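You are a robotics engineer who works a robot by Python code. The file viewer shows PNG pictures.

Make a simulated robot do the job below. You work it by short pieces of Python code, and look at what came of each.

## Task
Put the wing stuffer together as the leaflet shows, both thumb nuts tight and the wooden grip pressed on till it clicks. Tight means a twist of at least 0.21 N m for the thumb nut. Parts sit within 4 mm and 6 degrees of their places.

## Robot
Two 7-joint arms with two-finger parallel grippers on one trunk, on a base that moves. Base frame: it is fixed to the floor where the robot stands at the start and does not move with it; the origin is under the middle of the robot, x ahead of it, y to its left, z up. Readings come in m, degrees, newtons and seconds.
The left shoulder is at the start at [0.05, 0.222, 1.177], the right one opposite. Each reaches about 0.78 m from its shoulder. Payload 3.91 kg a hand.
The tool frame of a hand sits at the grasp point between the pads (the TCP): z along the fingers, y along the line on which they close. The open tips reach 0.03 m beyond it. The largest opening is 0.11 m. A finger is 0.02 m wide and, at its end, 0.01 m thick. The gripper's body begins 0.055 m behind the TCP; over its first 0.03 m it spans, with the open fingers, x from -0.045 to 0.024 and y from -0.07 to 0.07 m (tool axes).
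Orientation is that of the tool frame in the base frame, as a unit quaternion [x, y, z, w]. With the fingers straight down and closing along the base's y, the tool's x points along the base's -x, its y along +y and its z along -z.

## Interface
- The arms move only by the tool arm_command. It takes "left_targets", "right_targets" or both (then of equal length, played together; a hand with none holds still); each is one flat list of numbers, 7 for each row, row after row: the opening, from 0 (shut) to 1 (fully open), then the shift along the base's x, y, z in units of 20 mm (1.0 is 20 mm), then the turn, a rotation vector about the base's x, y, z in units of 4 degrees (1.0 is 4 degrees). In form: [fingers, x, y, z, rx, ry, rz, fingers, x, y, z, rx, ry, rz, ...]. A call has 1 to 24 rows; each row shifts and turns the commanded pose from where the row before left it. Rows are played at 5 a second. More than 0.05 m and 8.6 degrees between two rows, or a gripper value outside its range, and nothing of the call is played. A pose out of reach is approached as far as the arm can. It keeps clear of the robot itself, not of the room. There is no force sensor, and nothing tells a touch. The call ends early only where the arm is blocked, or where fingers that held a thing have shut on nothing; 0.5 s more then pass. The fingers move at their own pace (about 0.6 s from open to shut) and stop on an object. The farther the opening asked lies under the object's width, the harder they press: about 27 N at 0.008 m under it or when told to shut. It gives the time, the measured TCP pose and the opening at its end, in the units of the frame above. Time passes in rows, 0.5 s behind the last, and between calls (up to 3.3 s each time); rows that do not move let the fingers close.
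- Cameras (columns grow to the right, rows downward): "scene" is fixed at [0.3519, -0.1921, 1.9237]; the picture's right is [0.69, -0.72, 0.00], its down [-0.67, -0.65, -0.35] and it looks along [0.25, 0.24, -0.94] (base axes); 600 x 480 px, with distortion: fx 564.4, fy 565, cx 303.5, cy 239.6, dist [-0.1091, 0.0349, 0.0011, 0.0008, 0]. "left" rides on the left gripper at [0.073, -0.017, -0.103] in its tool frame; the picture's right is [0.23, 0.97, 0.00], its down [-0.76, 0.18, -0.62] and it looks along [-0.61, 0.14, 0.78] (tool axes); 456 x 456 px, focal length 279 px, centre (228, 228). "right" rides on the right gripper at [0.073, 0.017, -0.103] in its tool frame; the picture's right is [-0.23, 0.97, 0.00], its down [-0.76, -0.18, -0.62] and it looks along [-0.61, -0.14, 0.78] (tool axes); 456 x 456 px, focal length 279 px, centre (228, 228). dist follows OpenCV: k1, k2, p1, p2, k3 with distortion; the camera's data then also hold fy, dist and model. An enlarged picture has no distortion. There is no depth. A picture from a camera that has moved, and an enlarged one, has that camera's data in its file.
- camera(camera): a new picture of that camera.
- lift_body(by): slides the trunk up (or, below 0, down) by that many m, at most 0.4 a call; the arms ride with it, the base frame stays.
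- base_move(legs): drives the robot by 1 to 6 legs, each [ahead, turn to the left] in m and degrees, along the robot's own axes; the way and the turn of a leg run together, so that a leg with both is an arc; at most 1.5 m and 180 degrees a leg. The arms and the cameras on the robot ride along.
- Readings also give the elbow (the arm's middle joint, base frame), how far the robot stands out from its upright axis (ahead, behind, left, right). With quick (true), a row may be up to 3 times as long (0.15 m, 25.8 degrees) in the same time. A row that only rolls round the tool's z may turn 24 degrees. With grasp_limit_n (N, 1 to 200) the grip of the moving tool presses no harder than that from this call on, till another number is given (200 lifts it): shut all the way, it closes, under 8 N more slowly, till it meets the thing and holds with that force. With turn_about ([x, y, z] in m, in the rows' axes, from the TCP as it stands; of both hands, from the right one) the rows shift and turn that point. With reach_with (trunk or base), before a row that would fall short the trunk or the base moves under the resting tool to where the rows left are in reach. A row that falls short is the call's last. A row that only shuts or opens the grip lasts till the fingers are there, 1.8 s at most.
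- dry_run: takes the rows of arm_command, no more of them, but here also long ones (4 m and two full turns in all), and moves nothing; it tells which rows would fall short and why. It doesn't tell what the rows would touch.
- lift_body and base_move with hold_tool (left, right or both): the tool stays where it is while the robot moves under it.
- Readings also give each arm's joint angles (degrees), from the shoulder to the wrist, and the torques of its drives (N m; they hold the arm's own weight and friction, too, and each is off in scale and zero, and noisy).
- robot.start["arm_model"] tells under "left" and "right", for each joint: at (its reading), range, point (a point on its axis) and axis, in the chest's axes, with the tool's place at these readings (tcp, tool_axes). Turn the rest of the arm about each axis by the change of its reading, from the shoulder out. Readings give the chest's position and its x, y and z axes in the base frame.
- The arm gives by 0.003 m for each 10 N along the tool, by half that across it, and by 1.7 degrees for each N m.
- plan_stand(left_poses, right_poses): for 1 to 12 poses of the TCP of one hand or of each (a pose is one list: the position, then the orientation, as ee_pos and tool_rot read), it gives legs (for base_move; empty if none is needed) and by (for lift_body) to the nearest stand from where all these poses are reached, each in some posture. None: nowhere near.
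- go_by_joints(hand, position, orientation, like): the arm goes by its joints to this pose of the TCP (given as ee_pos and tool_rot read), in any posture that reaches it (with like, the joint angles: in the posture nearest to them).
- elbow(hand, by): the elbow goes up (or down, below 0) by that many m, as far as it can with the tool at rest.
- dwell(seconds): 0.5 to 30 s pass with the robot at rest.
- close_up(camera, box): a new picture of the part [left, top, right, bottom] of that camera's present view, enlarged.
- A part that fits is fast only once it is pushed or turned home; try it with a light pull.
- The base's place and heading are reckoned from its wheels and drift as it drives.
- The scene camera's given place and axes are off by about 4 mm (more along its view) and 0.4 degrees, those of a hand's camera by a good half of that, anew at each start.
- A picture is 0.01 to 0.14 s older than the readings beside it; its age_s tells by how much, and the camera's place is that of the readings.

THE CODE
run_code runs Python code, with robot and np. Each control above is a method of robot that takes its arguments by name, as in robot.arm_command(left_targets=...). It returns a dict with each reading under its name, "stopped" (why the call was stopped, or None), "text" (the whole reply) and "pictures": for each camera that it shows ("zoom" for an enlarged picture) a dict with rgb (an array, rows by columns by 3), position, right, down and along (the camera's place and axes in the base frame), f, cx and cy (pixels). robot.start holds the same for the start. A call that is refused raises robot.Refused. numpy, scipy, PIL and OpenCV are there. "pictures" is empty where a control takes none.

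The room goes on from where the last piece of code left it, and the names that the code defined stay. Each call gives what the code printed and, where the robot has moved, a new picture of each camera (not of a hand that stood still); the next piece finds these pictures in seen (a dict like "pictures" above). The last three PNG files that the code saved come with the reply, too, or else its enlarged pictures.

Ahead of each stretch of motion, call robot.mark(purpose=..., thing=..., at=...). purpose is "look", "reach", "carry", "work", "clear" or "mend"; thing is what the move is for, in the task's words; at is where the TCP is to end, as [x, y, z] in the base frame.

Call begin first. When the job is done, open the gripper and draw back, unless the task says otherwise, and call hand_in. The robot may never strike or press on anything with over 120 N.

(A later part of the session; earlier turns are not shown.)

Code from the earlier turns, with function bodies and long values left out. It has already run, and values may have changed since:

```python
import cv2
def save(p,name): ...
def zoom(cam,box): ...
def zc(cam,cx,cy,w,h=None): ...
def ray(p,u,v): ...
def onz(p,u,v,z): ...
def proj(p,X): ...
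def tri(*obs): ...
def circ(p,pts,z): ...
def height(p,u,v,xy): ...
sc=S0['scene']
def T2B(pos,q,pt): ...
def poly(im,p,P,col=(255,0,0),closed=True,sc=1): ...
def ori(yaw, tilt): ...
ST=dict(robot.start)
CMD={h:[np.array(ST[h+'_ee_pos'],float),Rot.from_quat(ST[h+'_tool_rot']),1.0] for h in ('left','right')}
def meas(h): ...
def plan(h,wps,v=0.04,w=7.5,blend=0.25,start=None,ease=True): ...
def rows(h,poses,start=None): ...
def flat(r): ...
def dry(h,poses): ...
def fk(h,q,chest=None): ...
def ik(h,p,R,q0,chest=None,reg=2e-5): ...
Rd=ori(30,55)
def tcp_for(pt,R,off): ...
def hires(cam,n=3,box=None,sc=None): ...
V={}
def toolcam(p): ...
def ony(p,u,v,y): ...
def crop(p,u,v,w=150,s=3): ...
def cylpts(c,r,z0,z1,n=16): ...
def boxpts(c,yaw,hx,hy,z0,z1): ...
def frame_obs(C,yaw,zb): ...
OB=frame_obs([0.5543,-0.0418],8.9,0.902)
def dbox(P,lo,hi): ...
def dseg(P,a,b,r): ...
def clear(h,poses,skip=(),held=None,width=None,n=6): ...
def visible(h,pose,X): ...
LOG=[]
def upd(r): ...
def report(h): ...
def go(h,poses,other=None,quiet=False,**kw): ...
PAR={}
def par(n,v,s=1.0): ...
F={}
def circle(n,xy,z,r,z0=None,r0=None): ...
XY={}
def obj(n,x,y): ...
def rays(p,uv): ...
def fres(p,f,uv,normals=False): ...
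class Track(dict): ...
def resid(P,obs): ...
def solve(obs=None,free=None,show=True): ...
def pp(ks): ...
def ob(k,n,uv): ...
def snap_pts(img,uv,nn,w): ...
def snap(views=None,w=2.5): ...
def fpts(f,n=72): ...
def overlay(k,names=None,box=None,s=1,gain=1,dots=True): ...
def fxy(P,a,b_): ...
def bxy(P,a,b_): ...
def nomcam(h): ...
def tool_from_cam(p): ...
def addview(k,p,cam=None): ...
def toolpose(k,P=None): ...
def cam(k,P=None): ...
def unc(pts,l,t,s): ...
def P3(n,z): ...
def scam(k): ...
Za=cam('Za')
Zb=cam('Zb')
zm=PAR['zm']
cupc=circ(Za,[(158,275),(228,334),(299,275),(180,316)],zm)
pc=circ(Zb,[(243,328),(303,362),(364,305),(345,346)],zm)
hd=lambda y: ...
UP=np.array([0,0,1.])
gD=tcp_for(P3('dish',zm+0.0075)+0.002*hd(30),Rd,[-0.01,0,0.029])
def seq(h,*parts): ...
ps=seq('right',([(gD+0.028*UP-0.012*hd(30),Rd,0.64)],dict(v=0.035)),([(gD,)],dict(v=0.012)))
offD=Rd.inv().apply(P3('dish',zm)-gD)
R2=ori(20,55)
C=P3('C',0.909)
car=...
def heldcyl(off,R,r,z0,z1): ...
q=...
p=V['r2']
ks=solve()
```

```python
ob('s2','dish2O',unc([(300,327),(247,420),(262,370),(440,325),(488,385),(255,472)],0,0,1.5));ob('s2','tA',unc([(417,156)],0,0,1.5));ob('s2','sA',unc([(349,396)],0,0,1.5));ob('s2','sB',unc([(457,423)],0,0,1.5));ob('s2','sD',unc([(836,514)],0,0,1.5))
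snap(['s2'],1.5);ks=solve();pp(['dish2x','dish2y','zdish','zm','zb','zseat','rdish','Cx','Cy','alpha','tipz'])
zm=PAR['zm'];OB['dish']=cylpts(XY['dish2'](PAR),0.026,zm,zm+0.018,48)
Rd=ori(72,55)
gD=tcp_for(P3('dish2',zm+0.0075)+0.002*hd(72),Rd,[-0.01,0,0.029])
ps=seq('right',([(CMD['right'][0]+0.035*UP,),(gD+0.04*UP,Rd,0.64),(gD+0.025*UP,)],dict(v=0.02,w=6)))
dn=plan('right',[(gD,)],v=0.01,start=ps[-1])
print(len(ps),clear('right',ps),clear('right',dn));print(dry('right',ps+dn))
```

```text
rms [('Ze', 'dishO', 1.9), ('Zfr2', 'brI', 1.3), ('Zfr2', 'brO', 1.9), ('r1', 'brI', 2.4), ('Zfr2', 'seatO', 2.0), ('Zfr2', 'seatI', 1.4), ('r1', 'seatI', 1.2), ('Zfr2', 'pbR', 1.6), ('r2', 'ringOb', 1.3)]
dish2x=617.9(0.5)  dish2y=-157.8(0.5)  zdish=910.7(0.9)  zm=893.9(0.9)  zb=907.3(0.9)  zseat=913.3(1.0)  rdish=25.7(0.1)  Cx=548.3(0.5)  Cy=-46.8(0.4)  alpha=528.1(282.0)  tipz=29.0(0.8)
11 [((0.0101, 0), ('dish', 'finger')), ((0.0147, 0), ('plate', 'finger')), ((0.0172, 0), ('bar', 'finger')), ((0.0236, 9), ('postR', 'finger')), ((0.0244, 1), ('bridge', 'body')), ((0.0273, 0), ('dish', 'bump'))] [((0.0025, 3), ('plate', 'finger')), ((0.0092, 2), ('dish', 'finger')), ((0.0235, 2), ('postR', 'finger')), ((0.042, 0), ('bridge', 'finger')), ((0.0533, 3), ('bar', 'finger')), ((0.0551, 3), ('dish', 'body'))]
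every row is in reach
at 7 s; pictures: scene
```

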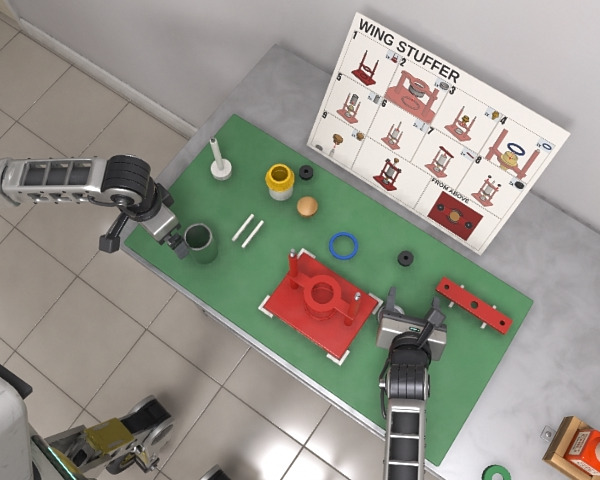

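```python
Rd=ori(75,55)
gD=tcp_for(P3('dish2',zm+0.0075)+0.002*hd(75),Rd,[-0.01,0,0.029])
ps=seq('right',([(CMD['right'][0]+0.035*UP,),(gD+0.04*UP,Rd,0.64),(gD+0.022*UP,)],dict(v=0.02,w=6)))
robot.mark(purpose='mend',thing='steel dish',at=list(map(float,gD)))
r=go('right',ps)
addview('r3',hires('right',box=(0,0,456,300)));p=V['r3'];print(p['dp'],np.degrees(p['dr']))
FR=['seatO','seatI','brO','brI','pbL','pbR','pmL','pmR','stL','stR']
save(overlay('r3',['dish2O','nutRh','barL','barC','eFar','eR','tA','tB','tC','tD','ringO','ringI']+FR),'a.png')
```

```text
right t 9.4 pos [ 0.614  -0.1727  0.9479] err mm [ 0.3  0.6 -0.3] rot err [ 0.22  0.04 -0.25] open 0.07 
  q [69.1, 34.5, -71.2, 50.6, -53.6, 62.8, -77.4] tq [14.05, 1.68, 7.67, 2.79, 0.68, -0.11, 0.04] chest [0.0012, 0.0005, 1.1783] elbow [0.2926, -0.3747, 1.0897]
[-0.0004 -0.0012  0.0001] [ 0.0703 -0.0463  0.1587]
at 9 s; pictures: scene, right, a.png
```

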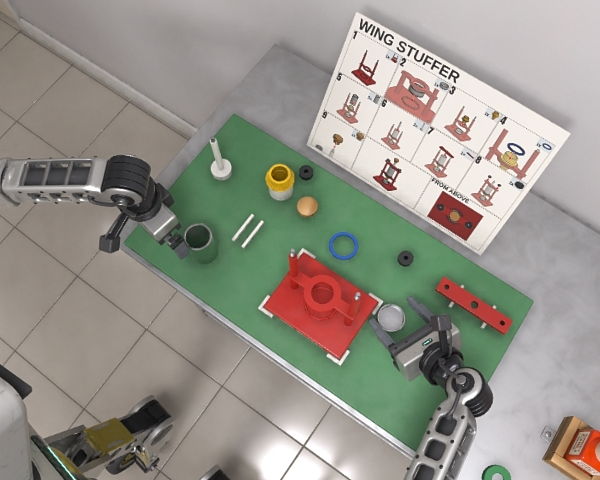

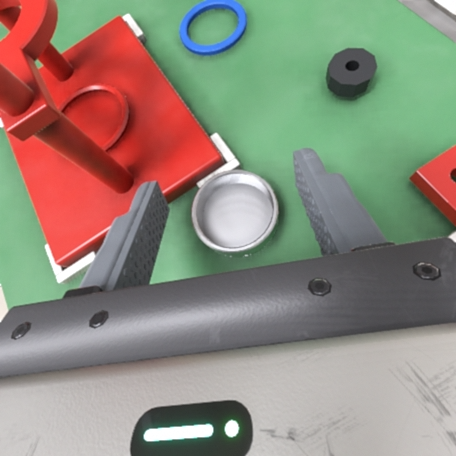

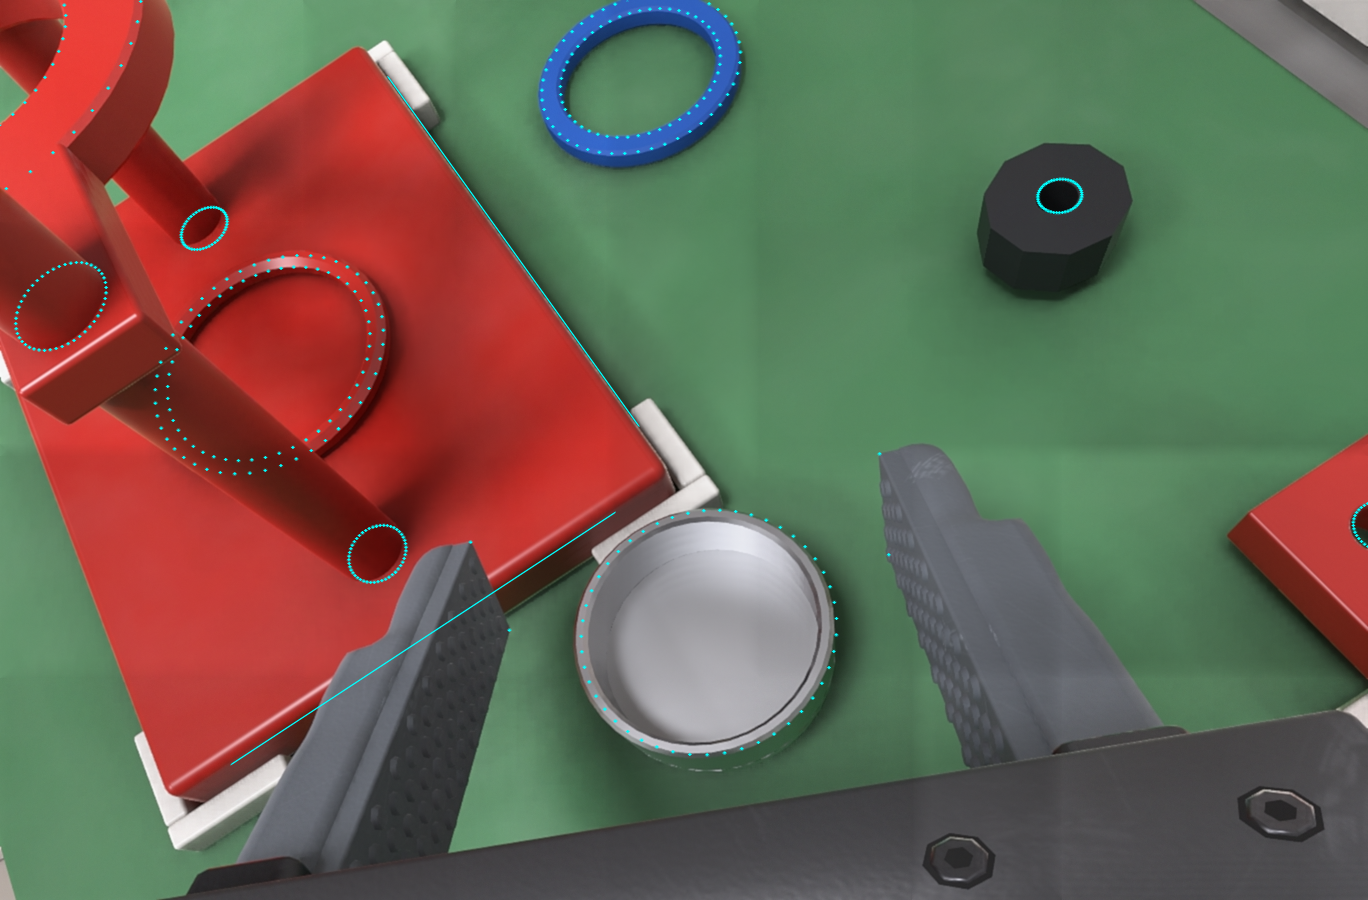

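```python
ob('r3','dish2O',[(576,636),(834,630),(705,509),(705,758),(615,545),(795,541),(797,720),(614,722)])
ob('r3','nutRh',[(1037,196),(1082,194),(1060,178),(1059,212)]);ob('r3','eFar',[(450,163),(600,375)]);ob('r3','eL',[(220,139),(330,66)]);ob('r3','pbR',[(370,582),(405,550),(393,572)]);ob('r3','pbL',[(198,249),(226,222),(217,238)])
ob('r3','ringOb',[(615,168),(700,135),(740,75)]);ob('r3','ringI',[(620,136),(690,107),(566,105)])
snap(['r3'],2);ks=solve();pp(['dish2x','dish2y','zdish','zm','zb','zseat','rdish','Cx','Cy','alpha','tipz']+[k for k in ks if k.startswith('r3')])
zm=PAR['zm'];gD=tcp_for(P3('dish2',zm+0.0075)+0.002*hd(75),Rd,[-0.01,0,0.029])
robot.mark(purpose='reach',thing='steel dish',at=list(map(float,gD)))
r=go('right',plan('right',[(gD,)],v=0.009))
addview('r4',hires('right',box=(0,0,456,300)));p=V['r4'];print(p['dp'],np.degrees(p['dr']))
save(overlay('r4',['dish2O','nutRh','barL','barC','eFar','eR','tA','tB','tC','tD','ringO','ringI']+FR),'a.png')
```

```text
rms [('Ze', 'dishO', 1.9), ('r1', 'dishO', 1.2), ('Zfr2', 'brI', 1.3), ('Zfr2', 'brO', 2.0), ('r1', 'brI', 2.5), ('Zfr2', 'seatO', 1.8), ('Zfr2', 'seatI', 1.4), ('Zfr2', 'pbR', 1.7), ('r2', 'eFar', 1.3), ('r2', 'ringOb', 1.4), ('r3', 'dish2O', 2.1), ('r3', 'ringOb', 1.4), ('r3', 'ringI', 1.8)]
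dish2x=617.5(0.4)  dish2y=-158.1(0.4)  zdish=911.6(0.7)  zm=894.2(0.7)  zb=907.3(0.7)  zseat=913.3(0.8)  rdish=25.8(0.1)  Cx=548.3(0.4)  Cy=-46.9(0.4)  alpha=481.6(251.8)  tipz=28.9(0.7)  r3_r0=-1.4(1.5)  r3_r1=0.2(1.4)  r3_r2=0.3(1.2)  r3_t0=0.2(0.3)  r3_t1=0.1(0.4)  r3_t2=-0.2(0.4)
right t 10.5 pos [ 0.6149 -0.1727  0.9246] err mm [ 1.6  0.9 -1.9] rot err [ 0.26  0.07 -0.34] open 0.07 
  q [66.9, 32.7, -70.8, 47.3, -53.4, 62.3, -80.6] tq [14.82, 0.78, 7.36, 2.35, 0.75, 0.09, -0.01] chest [0.0011, 0.0005, 1.1783] elbow [0.2913, -0.3645, 1.0822]
[ 0.0013 -0.0003 -0.0015] [0.0141 0.0059 0.1008]
at 11 s; pictures: scene, right, a.png
```

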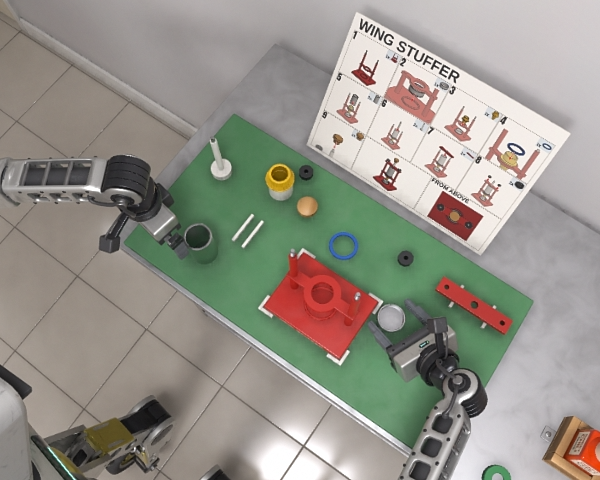

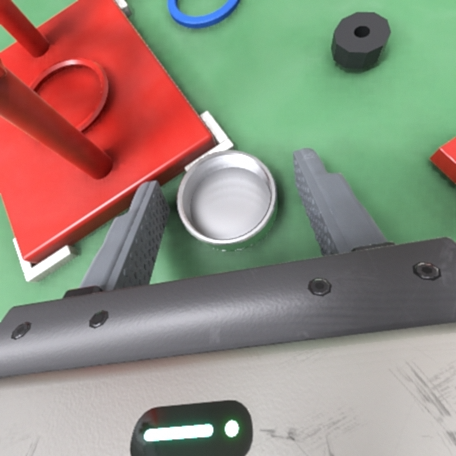

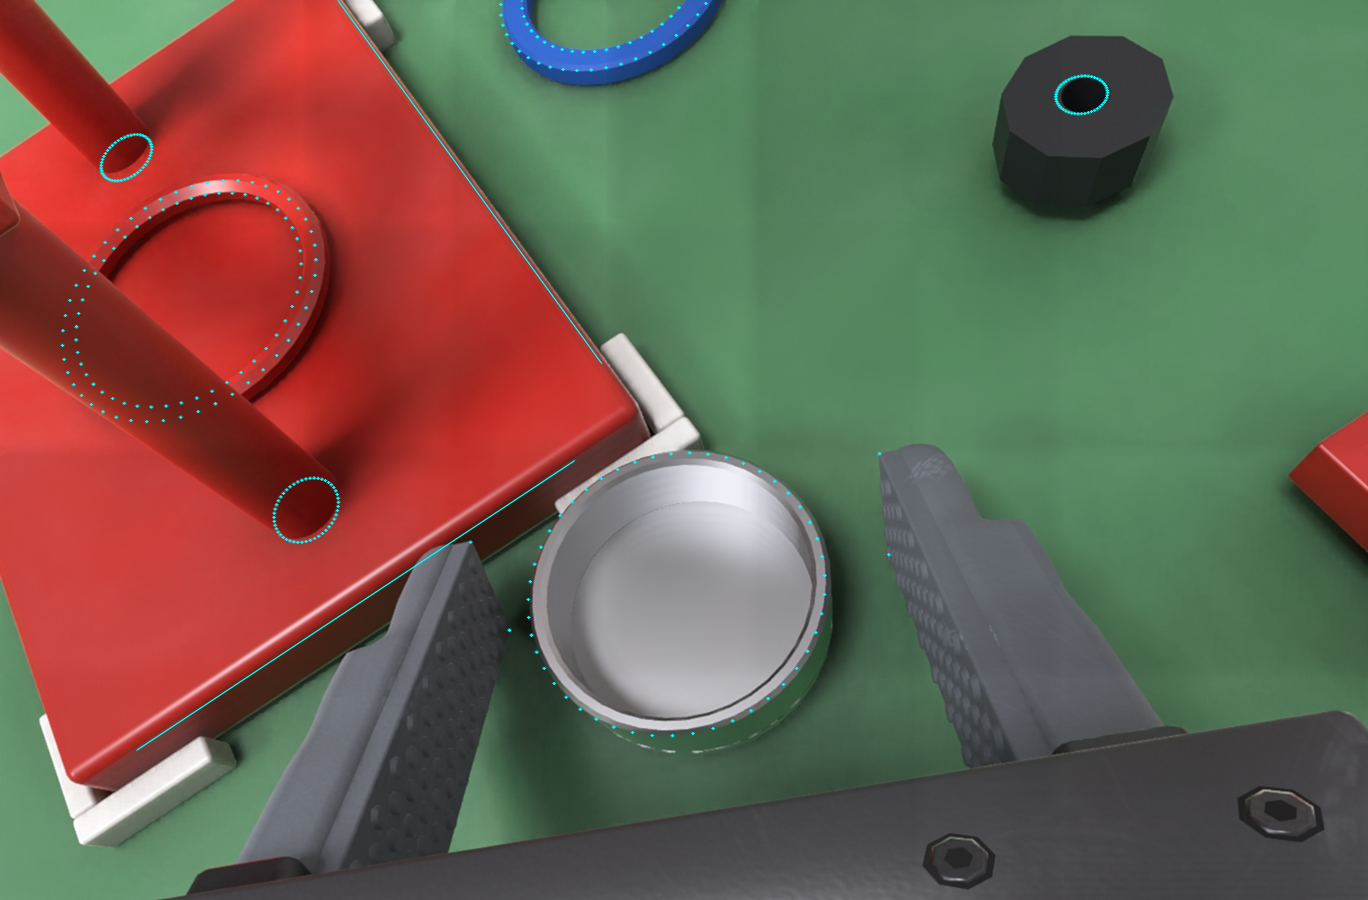

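```python
ob('r4','dish2O',[(532,600),(830,585),(685,451),(672,731),(575,497),(790,490),(785,688),(572,692)])
ob('r4','nutRh',[(1058,95),(1108,93),(1084,75),(1082,114)]);ob('r4','eFar',[(400,75),(570,312)]);ob('r4','eL',[(25,141),(200,23)]);ob('r4','pbR',[(300,541),(340,505),(326,530)]);ob('r4','pbL',[(120,177),(152,147),(141,166)])
snap(['r4'],2);ks=solve();pp(['dish2x','dish2y','zdish','zm','zb','zseat','rdish','Cx','Cy','alpha','tipz'])
for i,k in enumerate(['r1','r2','r3','r4']):
    a,R=toolpose(k);p=V[k];c=LOG[i][1];s_=LOG[i][2];f_=fk('right',s_['right_joint angles'],s_['chest position'])
    print(k,'true-cmd',np.round((a-c[0])*1e3,1),'true-read',np.round((a-p['tcp'])*1e3,1),'true-cam',np.round((a-p['tcp']-p['dp'])*1e3,1),'true-fk',np.round((a-f_[0])*1e3,1))
```

```text
rms [('Ze', 'dishO', 1.9), ('Zfr2', 'brI', 1.3), ('Zfr2', 'brO', 2.0), ('r1', 'brI', 2.6), ('Zfr2', 'seatO', 1.8), ('Zfr2', 'seatI', 1.4), ('Zfr2', 'pbR', 1.5), ('r0', 'eL', 1.3), ('r2', 'nutRh', 1.2), ('r2', 'eFar', 1.5), ('r2', 'ringOb', 1.4), ('r3', 'dish2O', 2.1), ('r3', 'ringOb', 1.3), ('r3', 'ringI', 1.9), ('r4', 'dish2O', 1.7), ('r4', 'eFar', 1.6), ('r4', 'eL', 1.5)]
dish2x=617.7(0.4)  dish2y=-157.9(0.4)  zdish=911.6(0.7)  zm=894.1(0.7)  zb=907.3(0.6)  zseat=913.4(0.8)  rdish=25.8(0.1)  Cx=548.5(0.4)  Cy=-46.8(0.4)  alpha=292.5(200.3)  tipz=28.9(0.7)
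r1 true-cmd [ 0.4 -0.1 -2.8] true-read [-0.4 -0.2 -0.3] true-cam [ 0.1  0.1 -0.3] true-fk [1.4 0.1 0.2]
r2 true-cmd [ 1.  -0.6  0.6] true-read [ 0.2 -0.1  0.7] true-cam [0.7 0.7 0.1] true-fk [1.5 0.9 0.1]
r3 true-cmd [ 0.5  0.3 -0.5] true-read [ 0.3 -0.3 -0.2] true-cam [ 0.7  0.9 -0.4] true-fk [-0.9 -0.5 -1.9]
r4 true-cmd [ 1.5  0.7 -2.3] true-read [-0.1 -0.2 -0.4] true-cam [-1.4  0.1  1.1] true-fk [-0.5 -0.7 -0.2]
at 11 s; pictures: none, as the robot has not moved
```

```python
def grip(h,o,**kw): return go(h,[(CMD[h][0],CMD[h][1],o)],**kw)
r=grip('right',0.0)
addview('r5',hires('right',box=(0,0,456,300)));p=V['r5'];print(p['dp'],np.degrees(p['dr']))
save(overlay('r5',['dish2O','nutRh','eFar','eR','tA','tB','tC','tD','ringO','ringI']+FR),'a.png')
a,Rr=meas('right');offD=Rr.inv().apply(P3('dish2',PAR['zm'])-a);print(offD)
C=P3('C',PAR['zb']);R2=ori(14,55)
def wp(pt,R,off,o=None): return (tcp_for(pt,R,off),R,o)
car=seq('right',([wp([0.615,-0.165,0.928],Rd,offD),wp([0.55,-0.175,0.932],ori(52,55),offD),wp([0.485,-0.14,0.93],ori(30,55),offD),wp([0.478,-0.068,0.925],R2,offD),wp(C+0.013*UP-0.025*hd(14),R2,offD)],dict(v=0.03,w=7)),([wp(C+0.012*UP,R2,offD)],dict(v=0.012)))
print(len(car),clear('right',car,skip=['dish'],held=heldcyl(offD,Rd,0.026,0,0.018),width=0.052,n=9));print(dry('right',car))
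```

```text
right t 11.6 pos [ 0.6149 -0.1725  0.925 ] err mm [ 1.6  1.1 -1.5] rot err [ 0.06 -0.08 -0.34] open 0.0506 
  q [67.0, 32.8, -70.8, 47.5, -53.5, 62.2, -80.5] tq [14.43, 0.7, 7.01, 2.93, 0.68, -0.06, -0.01] chest [0.0011, 0.0005, 1.1783] elbow [0.2913, -0.3645, 1.0822]
[-0.0005 -0.0008 -0.0009] [ 0.1166 -0.0048  0.0925]
[-0.0168 -0.0012  0.0298]
17 [((0.0075, 0), ('plate', 'held')), ((0.0077, 16), ('postR', 'finger')), ((0.0082, 16), ('bridge', 'finger')), ((0.0122, 16), ('postL', 'finger')), ((0.0154, 16), ('plate', 'finger')), ((0.0176, 16), ('bridge', 'body')), ((0.026, 15), ('postR', 'held')), ((0.026, 16), ('postL', 'held')), ((0.0266, 16), ('bridge', 'bump'))]
every row is in reach
at 12 s; pictures: scene, right, a.png
```

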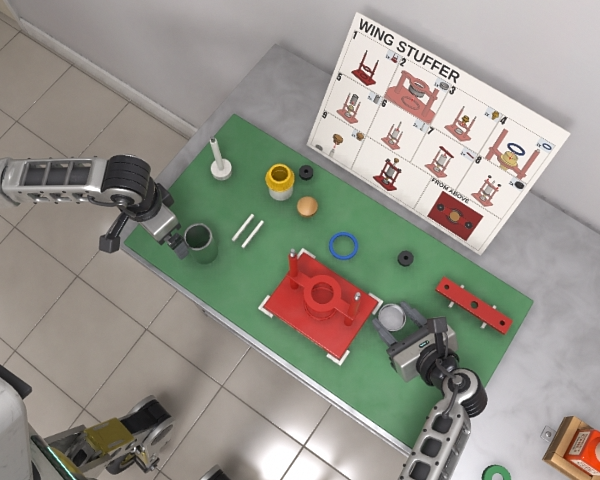

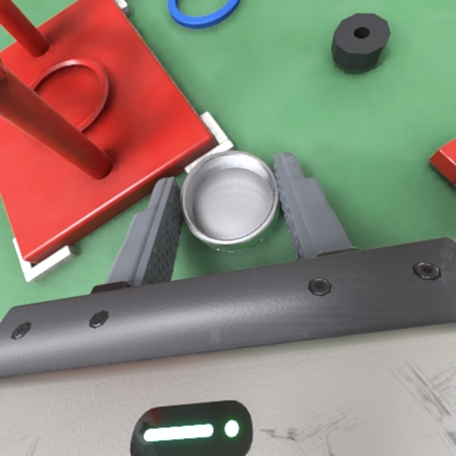

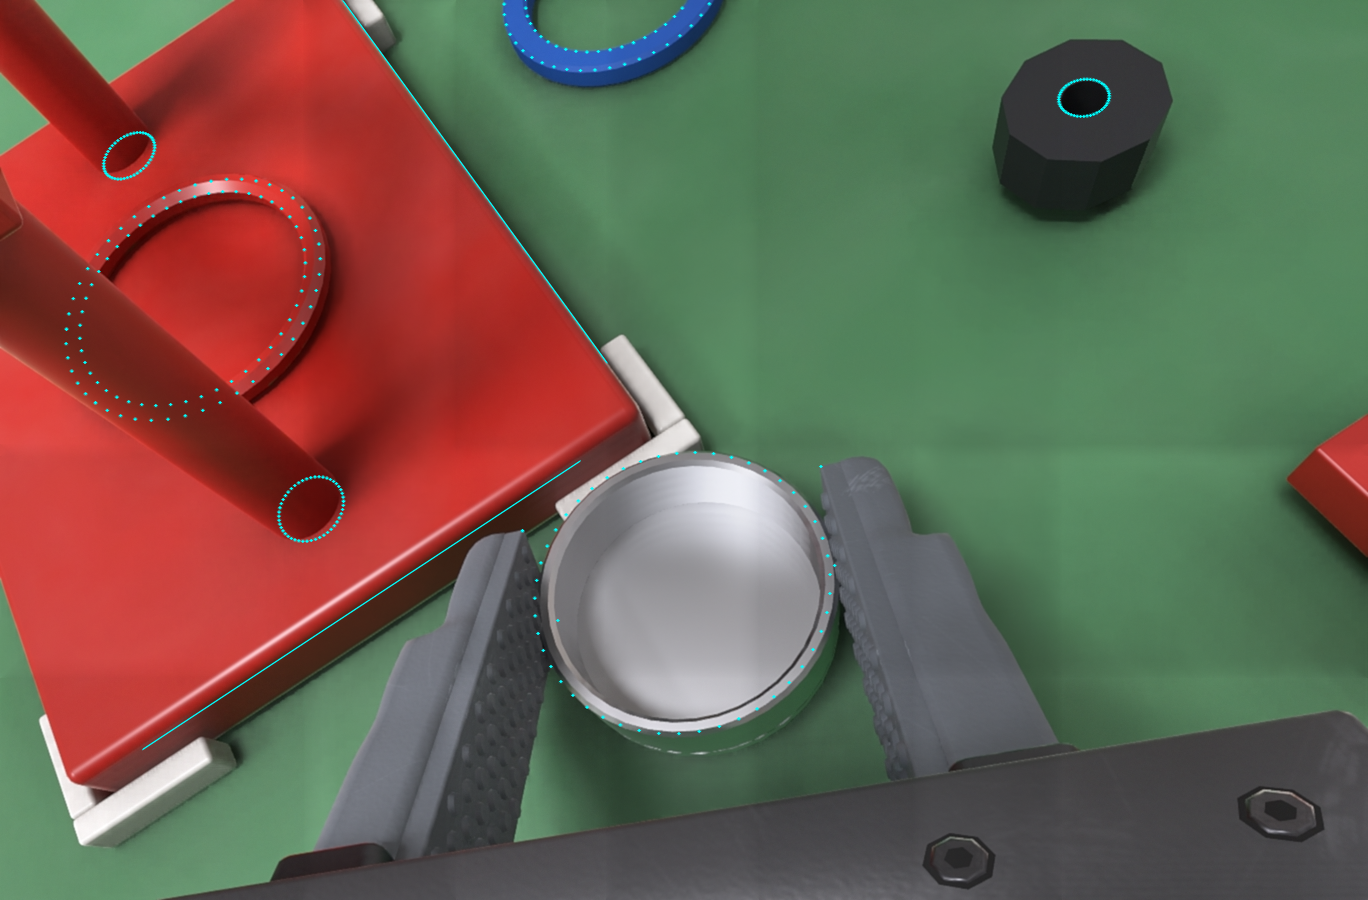

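```python
offD[1]=0;R2=ori(11,55)
car=seq('right',([wp([0.615,-0.165,0.928],Rd,offD),wp([0.55,-0.175,0.932],ori(52,55),offD),wp([0.485,-0.14,0.93],ori(30,55),offD),wp([0.475,-0.075,0.927],ori(14,55),offD)],dict(v=0.028,w=6.5)),([wp(C+0.015*UP-0.05*hd(11),R2,offD)],dict(v=0.014)))
car=plan('right',[wp([0.615,-0.165,0.928],Rd,offD),wp([0.55,-0.175,0.932],ori(52,55),offD),wp([0.485,-0.14,0.93],ori(30,55),offD),wp([0.475,-0.075,0.927],ori(14,55),offD),wp(C+0.015*UP-0.05*hd(11),R2,offD)],v=0.025,w=6.5)
print(len(car),clear('right',car,skip=['dish'],held=heldcyl(offD,Rd,0.026,0,0.018),width=0.052,n=5))
robot.mark(purpose='carry',thing='steel dish',at=list(map(float,tcp_for(C,R2,offD))))
r=go('right',car)
addview('r6',hires('right',box=(0,0,456,300)));p=V['r6'];print(p['dp'],np.degrees(p['dr']))
save(overlay('r6',['eFar','eR','eL','tA','tB','tC','tD','ringO','ringI']+FR),'a.png')
```

```text
14 [((0.0059, 0), ('plate', 'held')), ((0.0149, 0), ('plate', 'finger')), ((0.0251, 3), ('postR', 'finger')), ((0.0291, 5), ('postR', 'held')), ((0.0337, 13), ('bridge', 'finger'))]
right t 15.9 pos [ 0.4824 -0.0583  0.9562] err mm [-2.5  0.9  3. ] rot err [-0.07 -0.04 -0.17] open 0.0506 
  q [99.3, 25.5, -124.0, 119.3, 21.0, -67.7, -68.0] tq [11.13, -0.7, 8.05, 0.68, -0.8, -0.1, -0.03] chest [-0.001, 0.001, 1.1768] elbow [0.3255, -0.3375, 1.2087]
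[ 0.0004  0.0006 -0.0022] [ 0.007  -0.0152 -0.0459]
at 16 s; pictures: scene, right, a.png
```

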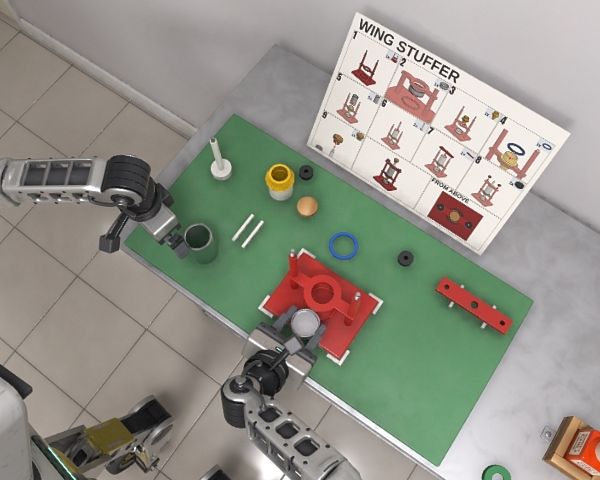

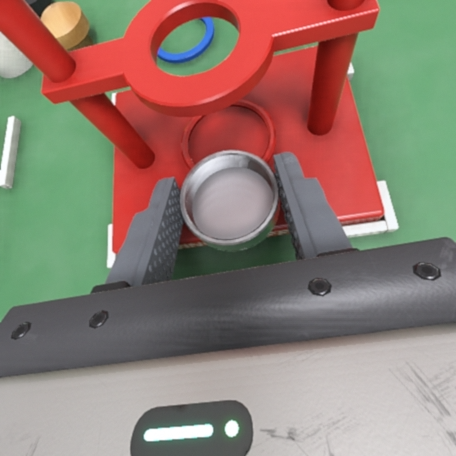

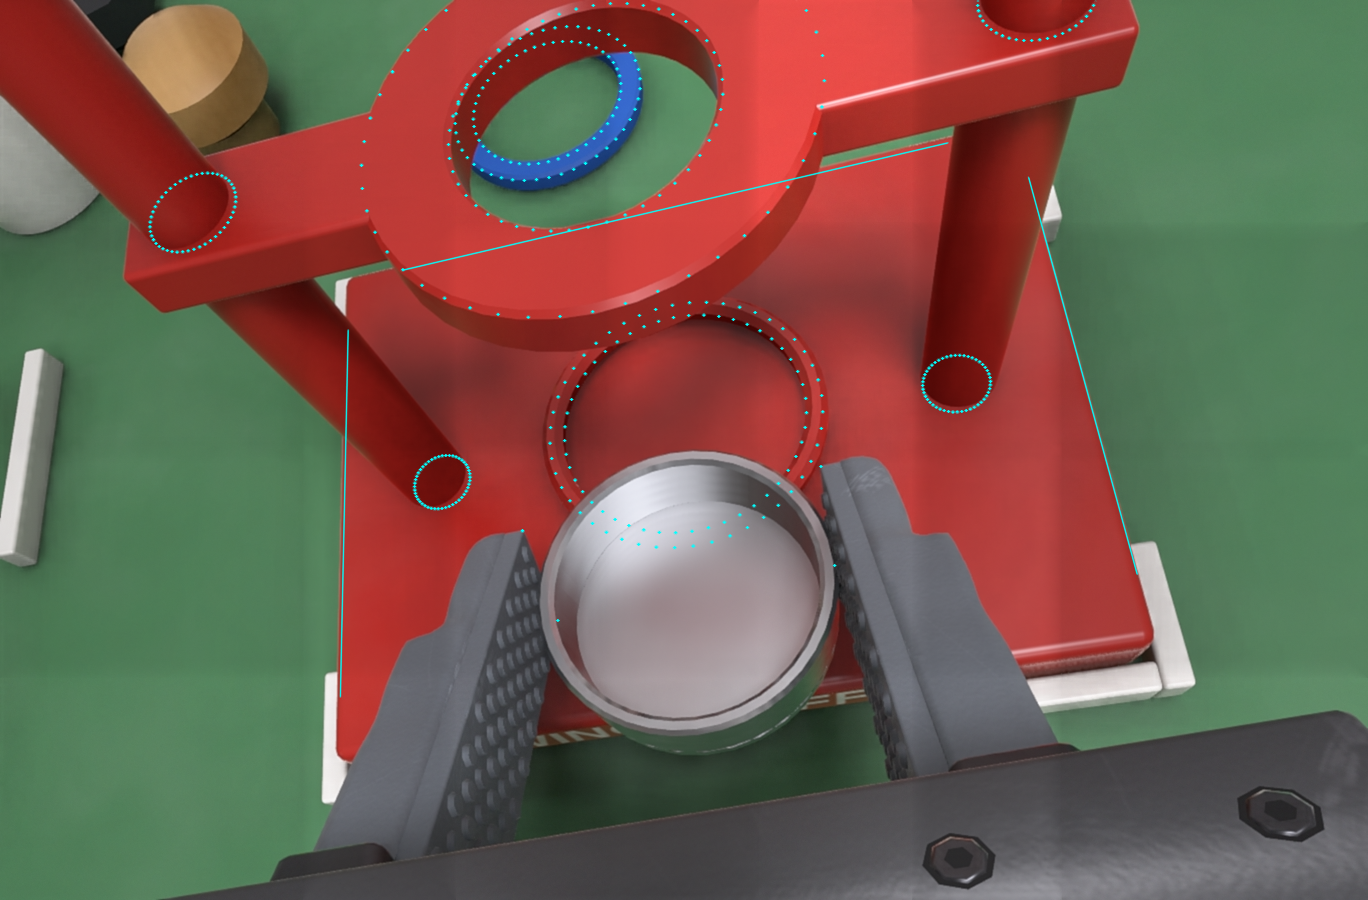

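```python
ob('r6','brI',[(447,140),(721,85),(550,229),(625,3),(660,194),(490,60),(475,206)]);ob('r6','eL',[(341,520),(339,640)]);ob('r6','eR',[(1070,335),(1120,520)]);ob('r6','eFar',[(850,160),(930,141),(365,276)])
ob('r6','pbL',[(440,507),(470,480),(460,498)]);ob('r6','pbR',[(957,409),(930,398),(985,397)]);ob('r6','pmL',[(185,249),(232,205),(215,234)]);ob('r6','pmR',[(1030,34),(990,20),(1075,19)]);ob('r6','ringOb',[(530,191),(600,166),(640,108)])
def rep(k):
    a,R=toolpose(k);p=V[k];h=p['cam']
    print(k,'true-cmd',np.round((a-CMD[h][0])*1e3,1),'true-read',np.round((a-p['tcp'])*1e3,1),'true-cam',np.round((a-p['tcp']-p['dp'])*1e3,1))
def heldcircle(n,name,off,Rg,dz,r):
    # circle fixed in the tool frame; level when the tool stands as Rg
    if name+'0' not in PAR:
        for i,v in enumerate(Rg.apply(off)): par(f'{name}{i}',v,0.003 if i<2 else 0.001)
        par(name+'a',0,0.01);par(name+'b',0,0.01)
    G=Rg.inv().as_matrix()
    def f(P,k):
        a,R=toolpose(k,P);A=R@G@cv2.Rodrigues(np.array([P[name+'a'],P[name+'b'],0.]))[0]
        return ('c',a+R@G@[P[f'{name}{i}'] for i in range(3)]+A[:,2]*(dz(P) if callable(dz) else dz),P[r] if isinstance(r,str) else r,A)
    F[n]=f
heldcircle('hdishO','hdish',offD,ori(0,55),lambda P:P['zdish']-P['zm'],'rdish')
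ob('r6','hdishO',[(541,600),(836,588),(695,451),(682,734),(585,497),(795,488),(793,690),(580,692)])
snap(['r6'],2);ks=solve();pp(['Cx','Cy','yaw','zm','zb','zbr','zseat','alpha','tipz','hdish0','hdish1','hdish2','hdisha','hdishb']);rep('r6')
offD=ori(0,55).inv().apply([PAR[f'hdish{i}'] for i in range(3)]);print(offD)
C=P3('C',PAR['zb'])
car=plan('right',[wp(C+0.0105*UP,R2,offD)],v=0.011)
r=go('right',car)
addview('r7',hires('right',box=(0,0,456,300)));p=V['r7'];print(p['dp'],np.degrees(p['dr']))
save(overlay('r7',['eFar','eR','eL','hdishO','ringO','ringI','nutRh']+FR),'a.png')
```

```text
rms [('Ze', 'dishO', 1.9), ('r1', 'dishO', 1.2), ('Zfr2', 'brI', 1.2), ('Zfr2', 'brO', 1.9), ('r1', 'brI', 2.4), ('Zfr2', 'seatO', 2.0), ('Zfr2', 'seatI', 1.3), ('r1', 'seatI', 1.2), ('Zfr2', 'pbR', 1.6), ('r2', 'nutRh', 1.2), ('r2', 'eFar', 1.6), ('r2', 'ringOb', 1.4), ('r3', 'dish2O', 2.1), ('r3', 'ringOb', 1.4), ('r3', 'ringI', 1.9), ('r4', 'dish2O', 1.7), ('r4', 'eFar', 1.5), ('r4', 'eL', 2.1), ('r6', 'brI', 2.6), ('r6', 'eL', 2.3), ('r6', 'eR', 3.2), ('r6', 'eFar', 1.2), ('r6', 'pmR', 2.3)]
Cx=548.5(0.4)  Cy=-46.9(0.3)  yaw=153.0(1.3)  zm=894.1(0.6)  zb=907.4(0.5)  zbr=988.1(0.5)  zseat=913.4(0.7)  alpha=385.7(168.1)  tipz=29.0(0.6)  hdish0=15.0(0.5)  hdish1=0.1(0.2)  hdish2=-30.7(0.7)  hdisha=5.1(9.8)  hdishb=-11.6(11.5)
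r6 true-cmd [-2.5  1.3  1.8] true-read [ 0.   0.4 -1.1] true-cam [-0.4 -0.3  1.1]
[-0.0166 -0.0001  0.0299]
right t 17.6 pos [ 0.5323 -0.0496  0.9491] err mm [-1.5  0.2  0.5] rot err [-0.07 -0.04  0.08] open 0.0506 
  q [98.2, 22.7, -123.1, 107.4, 23.5, -59.3, -72.1] tq [12.83, 0.08, 7.96, 0.66, -0.7, -0.11, -0.02] chest [-0.001, 0.001, 1.1768] elbow [0.3305, -0.3226, 1.2072]
[ 0.0012  0.0006 -0.0007] [ 0.0148  0.0507 -0.0965]
at 18 s; pictures: scene, right, a.png
```

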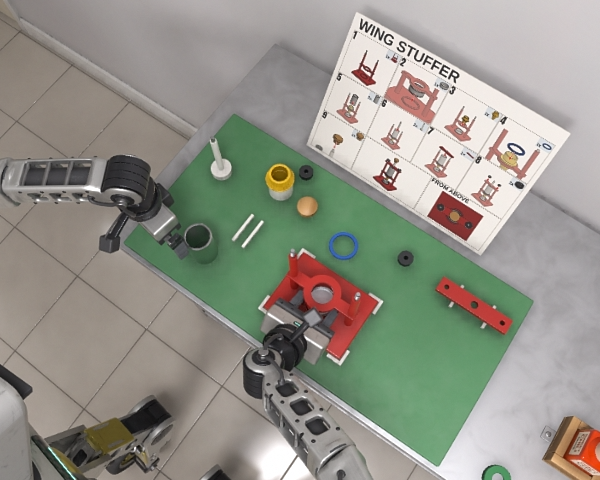

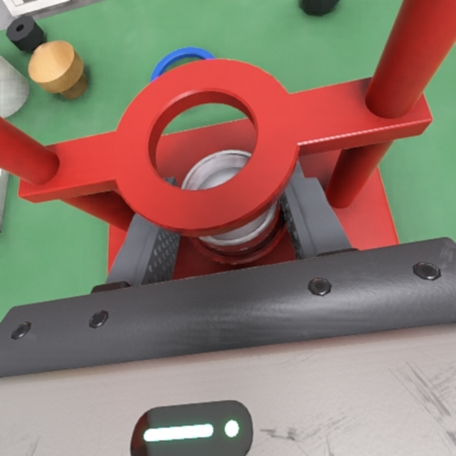

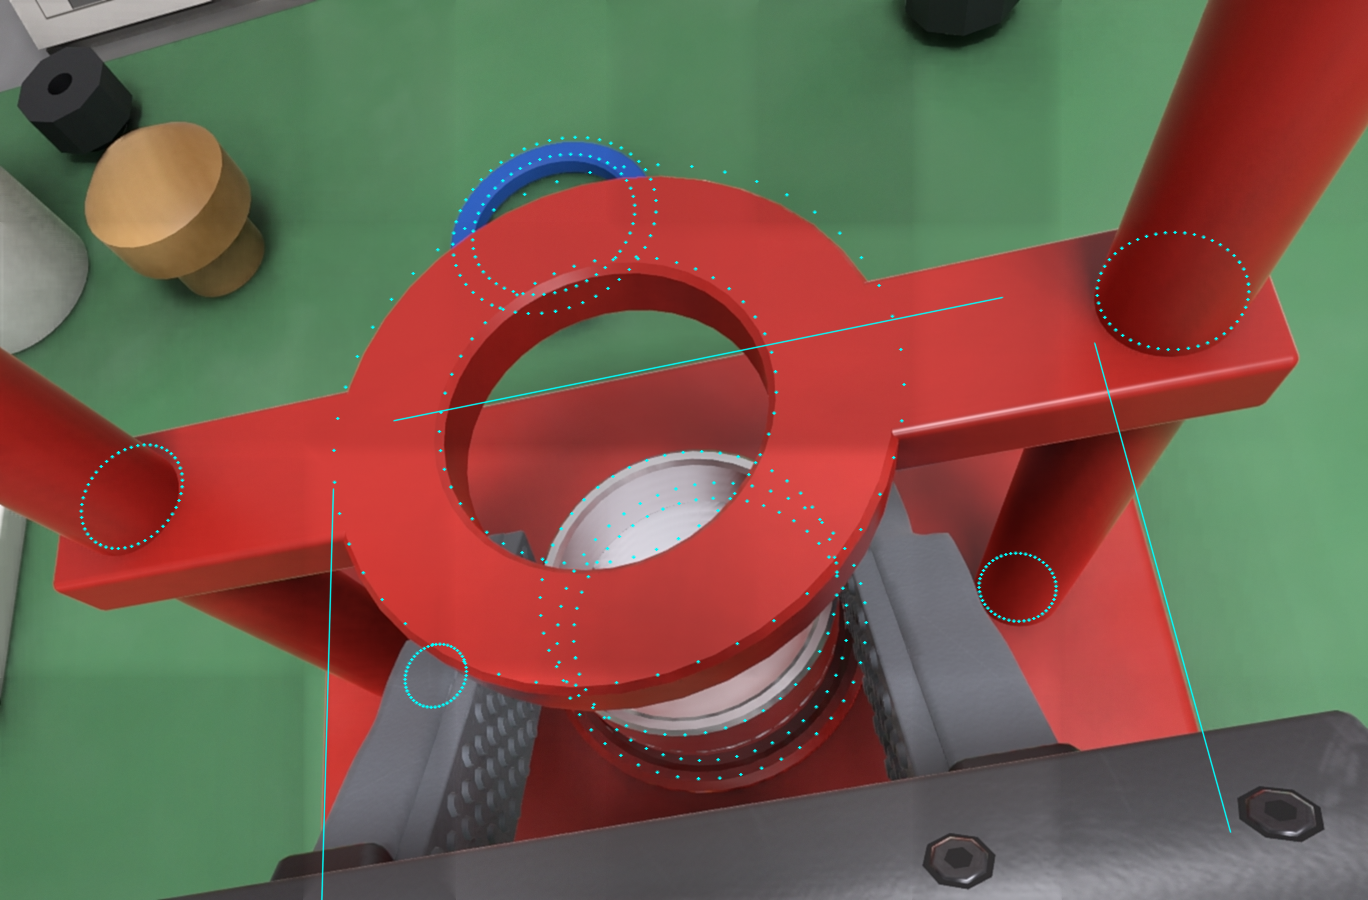

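```python
ob('r7','eFar',[(520,400),(720,357)]);ob('r7','pmL',[(120,553),(178,505),(160,535)]);ob('r7','pmR',[(1170,355),(1115,335),(1228,336),(1096,298)]);ob('r7','pbR',[(1018,625),(1045,614)]);ob('r7','ringO',[(570,141),(500,163),(620,151)])
ob('r7','brI',[(580,570),(700,527),(500,545),(765,445)]);ob('r7','brO',[(660,176),(500,216),(800,213),(390,315)])
snap(['r7'],2.5);ks=solve(show=False);pp(['Cx','Cy','yaw','zm','zb','zbr','zseat','alpha','tipz','hdish0','hdish1','hdish2','hdisha','hdishb']);rep('r7')
e=F['hdishO'](PAR,'r7')[1]-P3('C',PAR['zb']+PAR['zdish']-PAR['zm']);print('dish off',e)
assert np.linalg.norm(e[:2])<0.002
r=go('right',plan('right',[(CMD['right'][0]-e+0.0003*UP,)],v=0.004))
addview('r8',hires('right',box=(0,0,456,300)));p=V['r8'];print(p['dp'],np.degrees(p['dr']))
save(overlay('r8',['eFar','eR','eL','hdishO','ringO','ringI','nutRh']+FR),'a.png')
```

```text
Cx=548.4(0.4)  Cy=-46.7(0.3)  yaw=153.8(1.2)  zm=894.0(0.5)  zb=907.1(0.5)  zbr=987.8(0.5)  zseat=913.1(0.7)  alpha=438.6(156.3)  tipz=29.2(0.5)  hdish0=15.2(0.5)  hdish1=0.1(0.2)  hdish2=-30.8(0.6)  hdisha=5.0(9.8)  hdishb=-11.7(11.5)
r7 true-cmd [-0.5  0.4  0.4] true-read [ 1.   0.2 -0.1] true-cam [-0.3 -0.4  0.7]
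dish off [-0.0004  0.0001  0.0112]
right t 18.7 pos [ 0.5337 -0.0495  0.9404] err mm [-0.5  0.4  2.6] rot err [-0.2  -0.31 -0.12] open 0.0506 
  q [96.8, 22.4, -123.4, 106.4, 21.8, -59.3, -71.5] tq [9.54, -1.16, 5.98, 0.13, -0.17, 0.18, 0.11] chest [-0.0014, 0.001, 1.1769] elbow [0.3289, -0.3185, 1.1964]
[ 0.0003 -0.0008 -0.0001] [ 0.0102  0.0477 -0.0185]
at 19 s; pictures: scene, right, a.png
```

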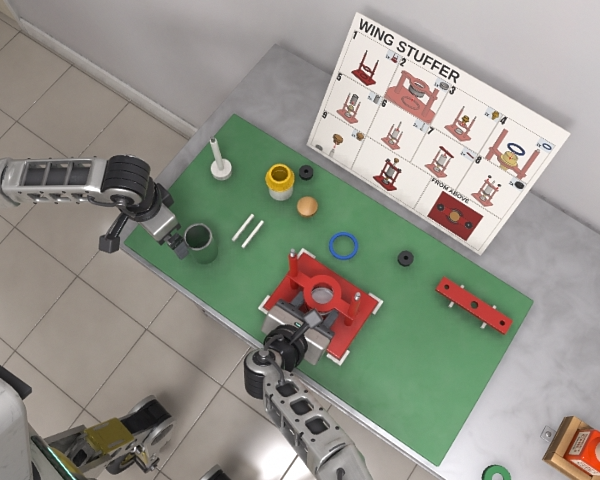

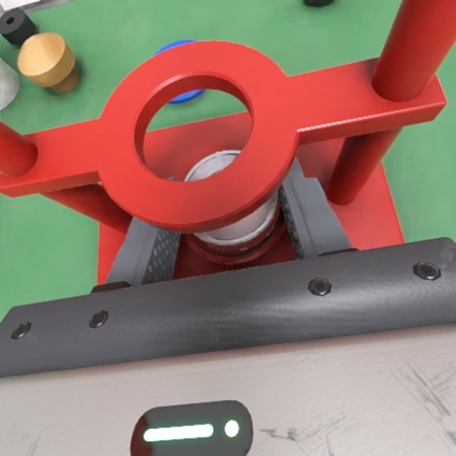

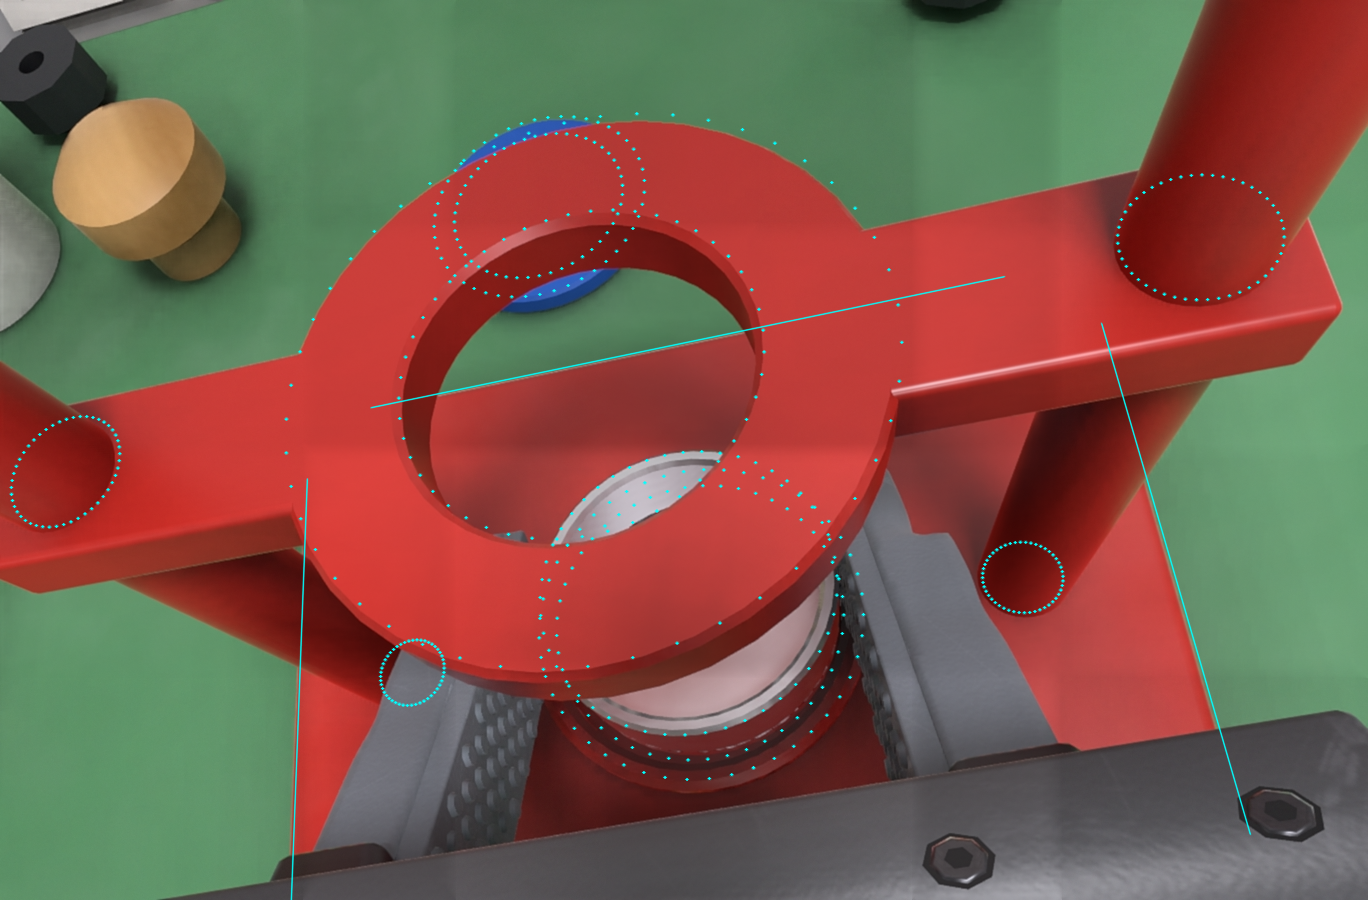

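```python
print('knee',tri((cam('r1'),190,797),(sc,80+253/3,340+310/3)))
OB.update(frame_obs(XY['C'](PAR),np.degrees(PAR['yaw']),0.9085));OB['dish']=cylpts(XY['C'](PAR),0.026,0.907,0.925,48)
p0=CMD['right'][0]
st=(p0+0.003*UP,R2,0.53)
ret=plan('right',[(p0+0.007*UP-0.02*hd(11),),(p0+0.015*UP-0.08*hd(11),)],start=st,v=0.018,ease=True)
ret=ret[:-1]+plan('right',[(p0+0.04*UP-0.125*hd(11),),([0.31,-0.22,1.13],ori(65,60),0.5)],start=ret[-2],v=0.03)
print(len(ret),clear('right',[st]+ret));print(dry('right',[st]+ret))
RL=ori(-75,0)
lp=plan('left',[([0.44,0.235,1.05],ori(-160,0),0.9),([0.507,0.174,1.06],RL,0.6)],v=0.03,w=7)
print(len(lp),clear('left',lp));print(dry('left',lp))
qv=lambda y:list(map(float,ori(y,0).as_quat()))
print(robot.plan_stand(left_poses=[[0.548-.16,-0.047,1.25]+qv(-81),[0.548-.16,-0.047,1.02]+qv(-81),[0.6645-.16,0.002,0.923]+qv(-81),[0.471-.16,0.188,0.98]+qv(-81),[0.726-.16,0.161,0.925]+qv(-81)],right_poses=[[0.742-.16,-0.255,0.93]+qv(99),[0.548-.16,-0.047,1.2]+qv(99)])['text'])
```

```text
knee (array([0.1186, 0.063 , 0.4712]), [0.008540782157150305, 0.008540782157150314])
16 [((0.0028, 1), ('dish', 'finger')), ((0.0057, 0), ('postR', 'finger')), ((0.0065, 0), ('plate', 'finger')), ((0.008, 0), ('postL', 'finger')), ((0.013, 0), ('bridge', 'body')), ((0.0164, 0), ('bridge', 'finger'))]
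right hand would fall short: row 10, 11, 12, 13, 14, 15, 16, 17 (row 10: joint 4 at its end (1 is at the shoulder); short by 0.004 m and 1.0 degrees; another posture of the arm reaches the last pose; with reach_with the robot looks for a place from which the rows are in reach)
16 [((-0.0003, 0), ('barrel', 'finger')), ((0.0835, 0), ('barrel', 'body')), ((0.0835, 0), ('barrel', 'bump')), ((0.0853, 14), ('postL', 'cam')), ((0.1063, 0), ('rests', 'finger')), ((0.1076, 15), ('plunger', 'finger'))]
every row is in reach
legs: [[0.0, -63.4], [0.1677, 0.0], [0.0, 63.4]]
by: 0.0
at 19 s; pictures: scene
```

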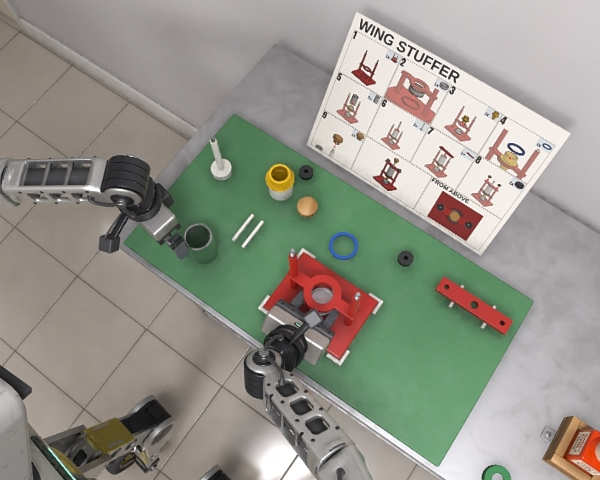

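```python
def stand(h,p,R,d=0.16,dz=0):
    r=robot.plan_stand(**{h+'_poses':[[float(p[0]-d),float(p[1]),float(p[2]-dz)]+list(map(float,R.as_quat()))]});return r['text'].replace('\n',' ')
for h,p,y in [('left',[0.548,-0.047,1.25],-81),('left',[0.548,-0.047,1.2],-81),('left',[0.548,-0.047,1.02],-81),('left',[0.6645,0.002,0.923],-81),('left',[0.471,0.188,0.98],-81),('left',[0.726,0.161,0.925],-81),('left',[0.613,0.292,1.02],-81),('right',[0.742,-0.255,0.93],99),('right',[0.742,-0.255,0.93],-81),('right',[0.548,-0.047,1.2],99),('right',[0.725,-0.103,0.925],99)]:
    print(h,p,y,stand(h,p,ori(y,0)),'|',stand(h,p,ori(y,0),0.19))
```

```text
left [0.548, -0.047, 1.25] -81 legs: [[0.075, 0.0]] by: 0.0 | legs: [[0.075, 0.0]] by: 0.0
left [0.548, -0.047, 1.2] -81 legs: [[0.0, -90.0], [0.075, 0.0], [0.0, 90.0]] by: 0.0 | legs: [] by: 0.0
left [0.548, -0.047, 1.02] -81 legs: [] by: -0.1 | legs: [] by: -0.1
left [0.6645, 0.002, 0.923] -81 legs: [[0.0, -15.0]] by: 0.0 | legs: [[0.0, -90.0], [0.075, 0.0], [0.0, 90.0]] by: 0.0
left [0.471, 0.188, 0.98] -81 legs: [] by: 0.0 | legs: [] by: 0.0
left [0.726, 0.161, 0.925] -81 legs: [[0.075, 0.0]] by: 0.0 | legs: [[0.075, 0.0]] by: 0.0
left [0.613, 0.292, 1.02] -81 legs: [] by: 0.0 | legs: [] by: 0.0
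right [0.742, -0.255, 0.93] 99 legs: [[0.075, 0.0]] by: 0.0 | legs: [[0.075, 0.0]] by: 0.0
right [0.742, -0.255, 0.93] -81 legs: [[0.075, 0.0]] by: 0.0 | legs: [[0.075, 0.0]] by: 0.0
right [0.548, -0.047, 1.2] 99 legs: [] by: 0.0 | legs: [] by: 0.0
right [0.725, -0.103, 0.925] 99 legs: [[0.075, 0.0]] by: 0.0 | legs: [[0.075, 0.0]] by: 0.0
at 19 s; pictures: scene
```

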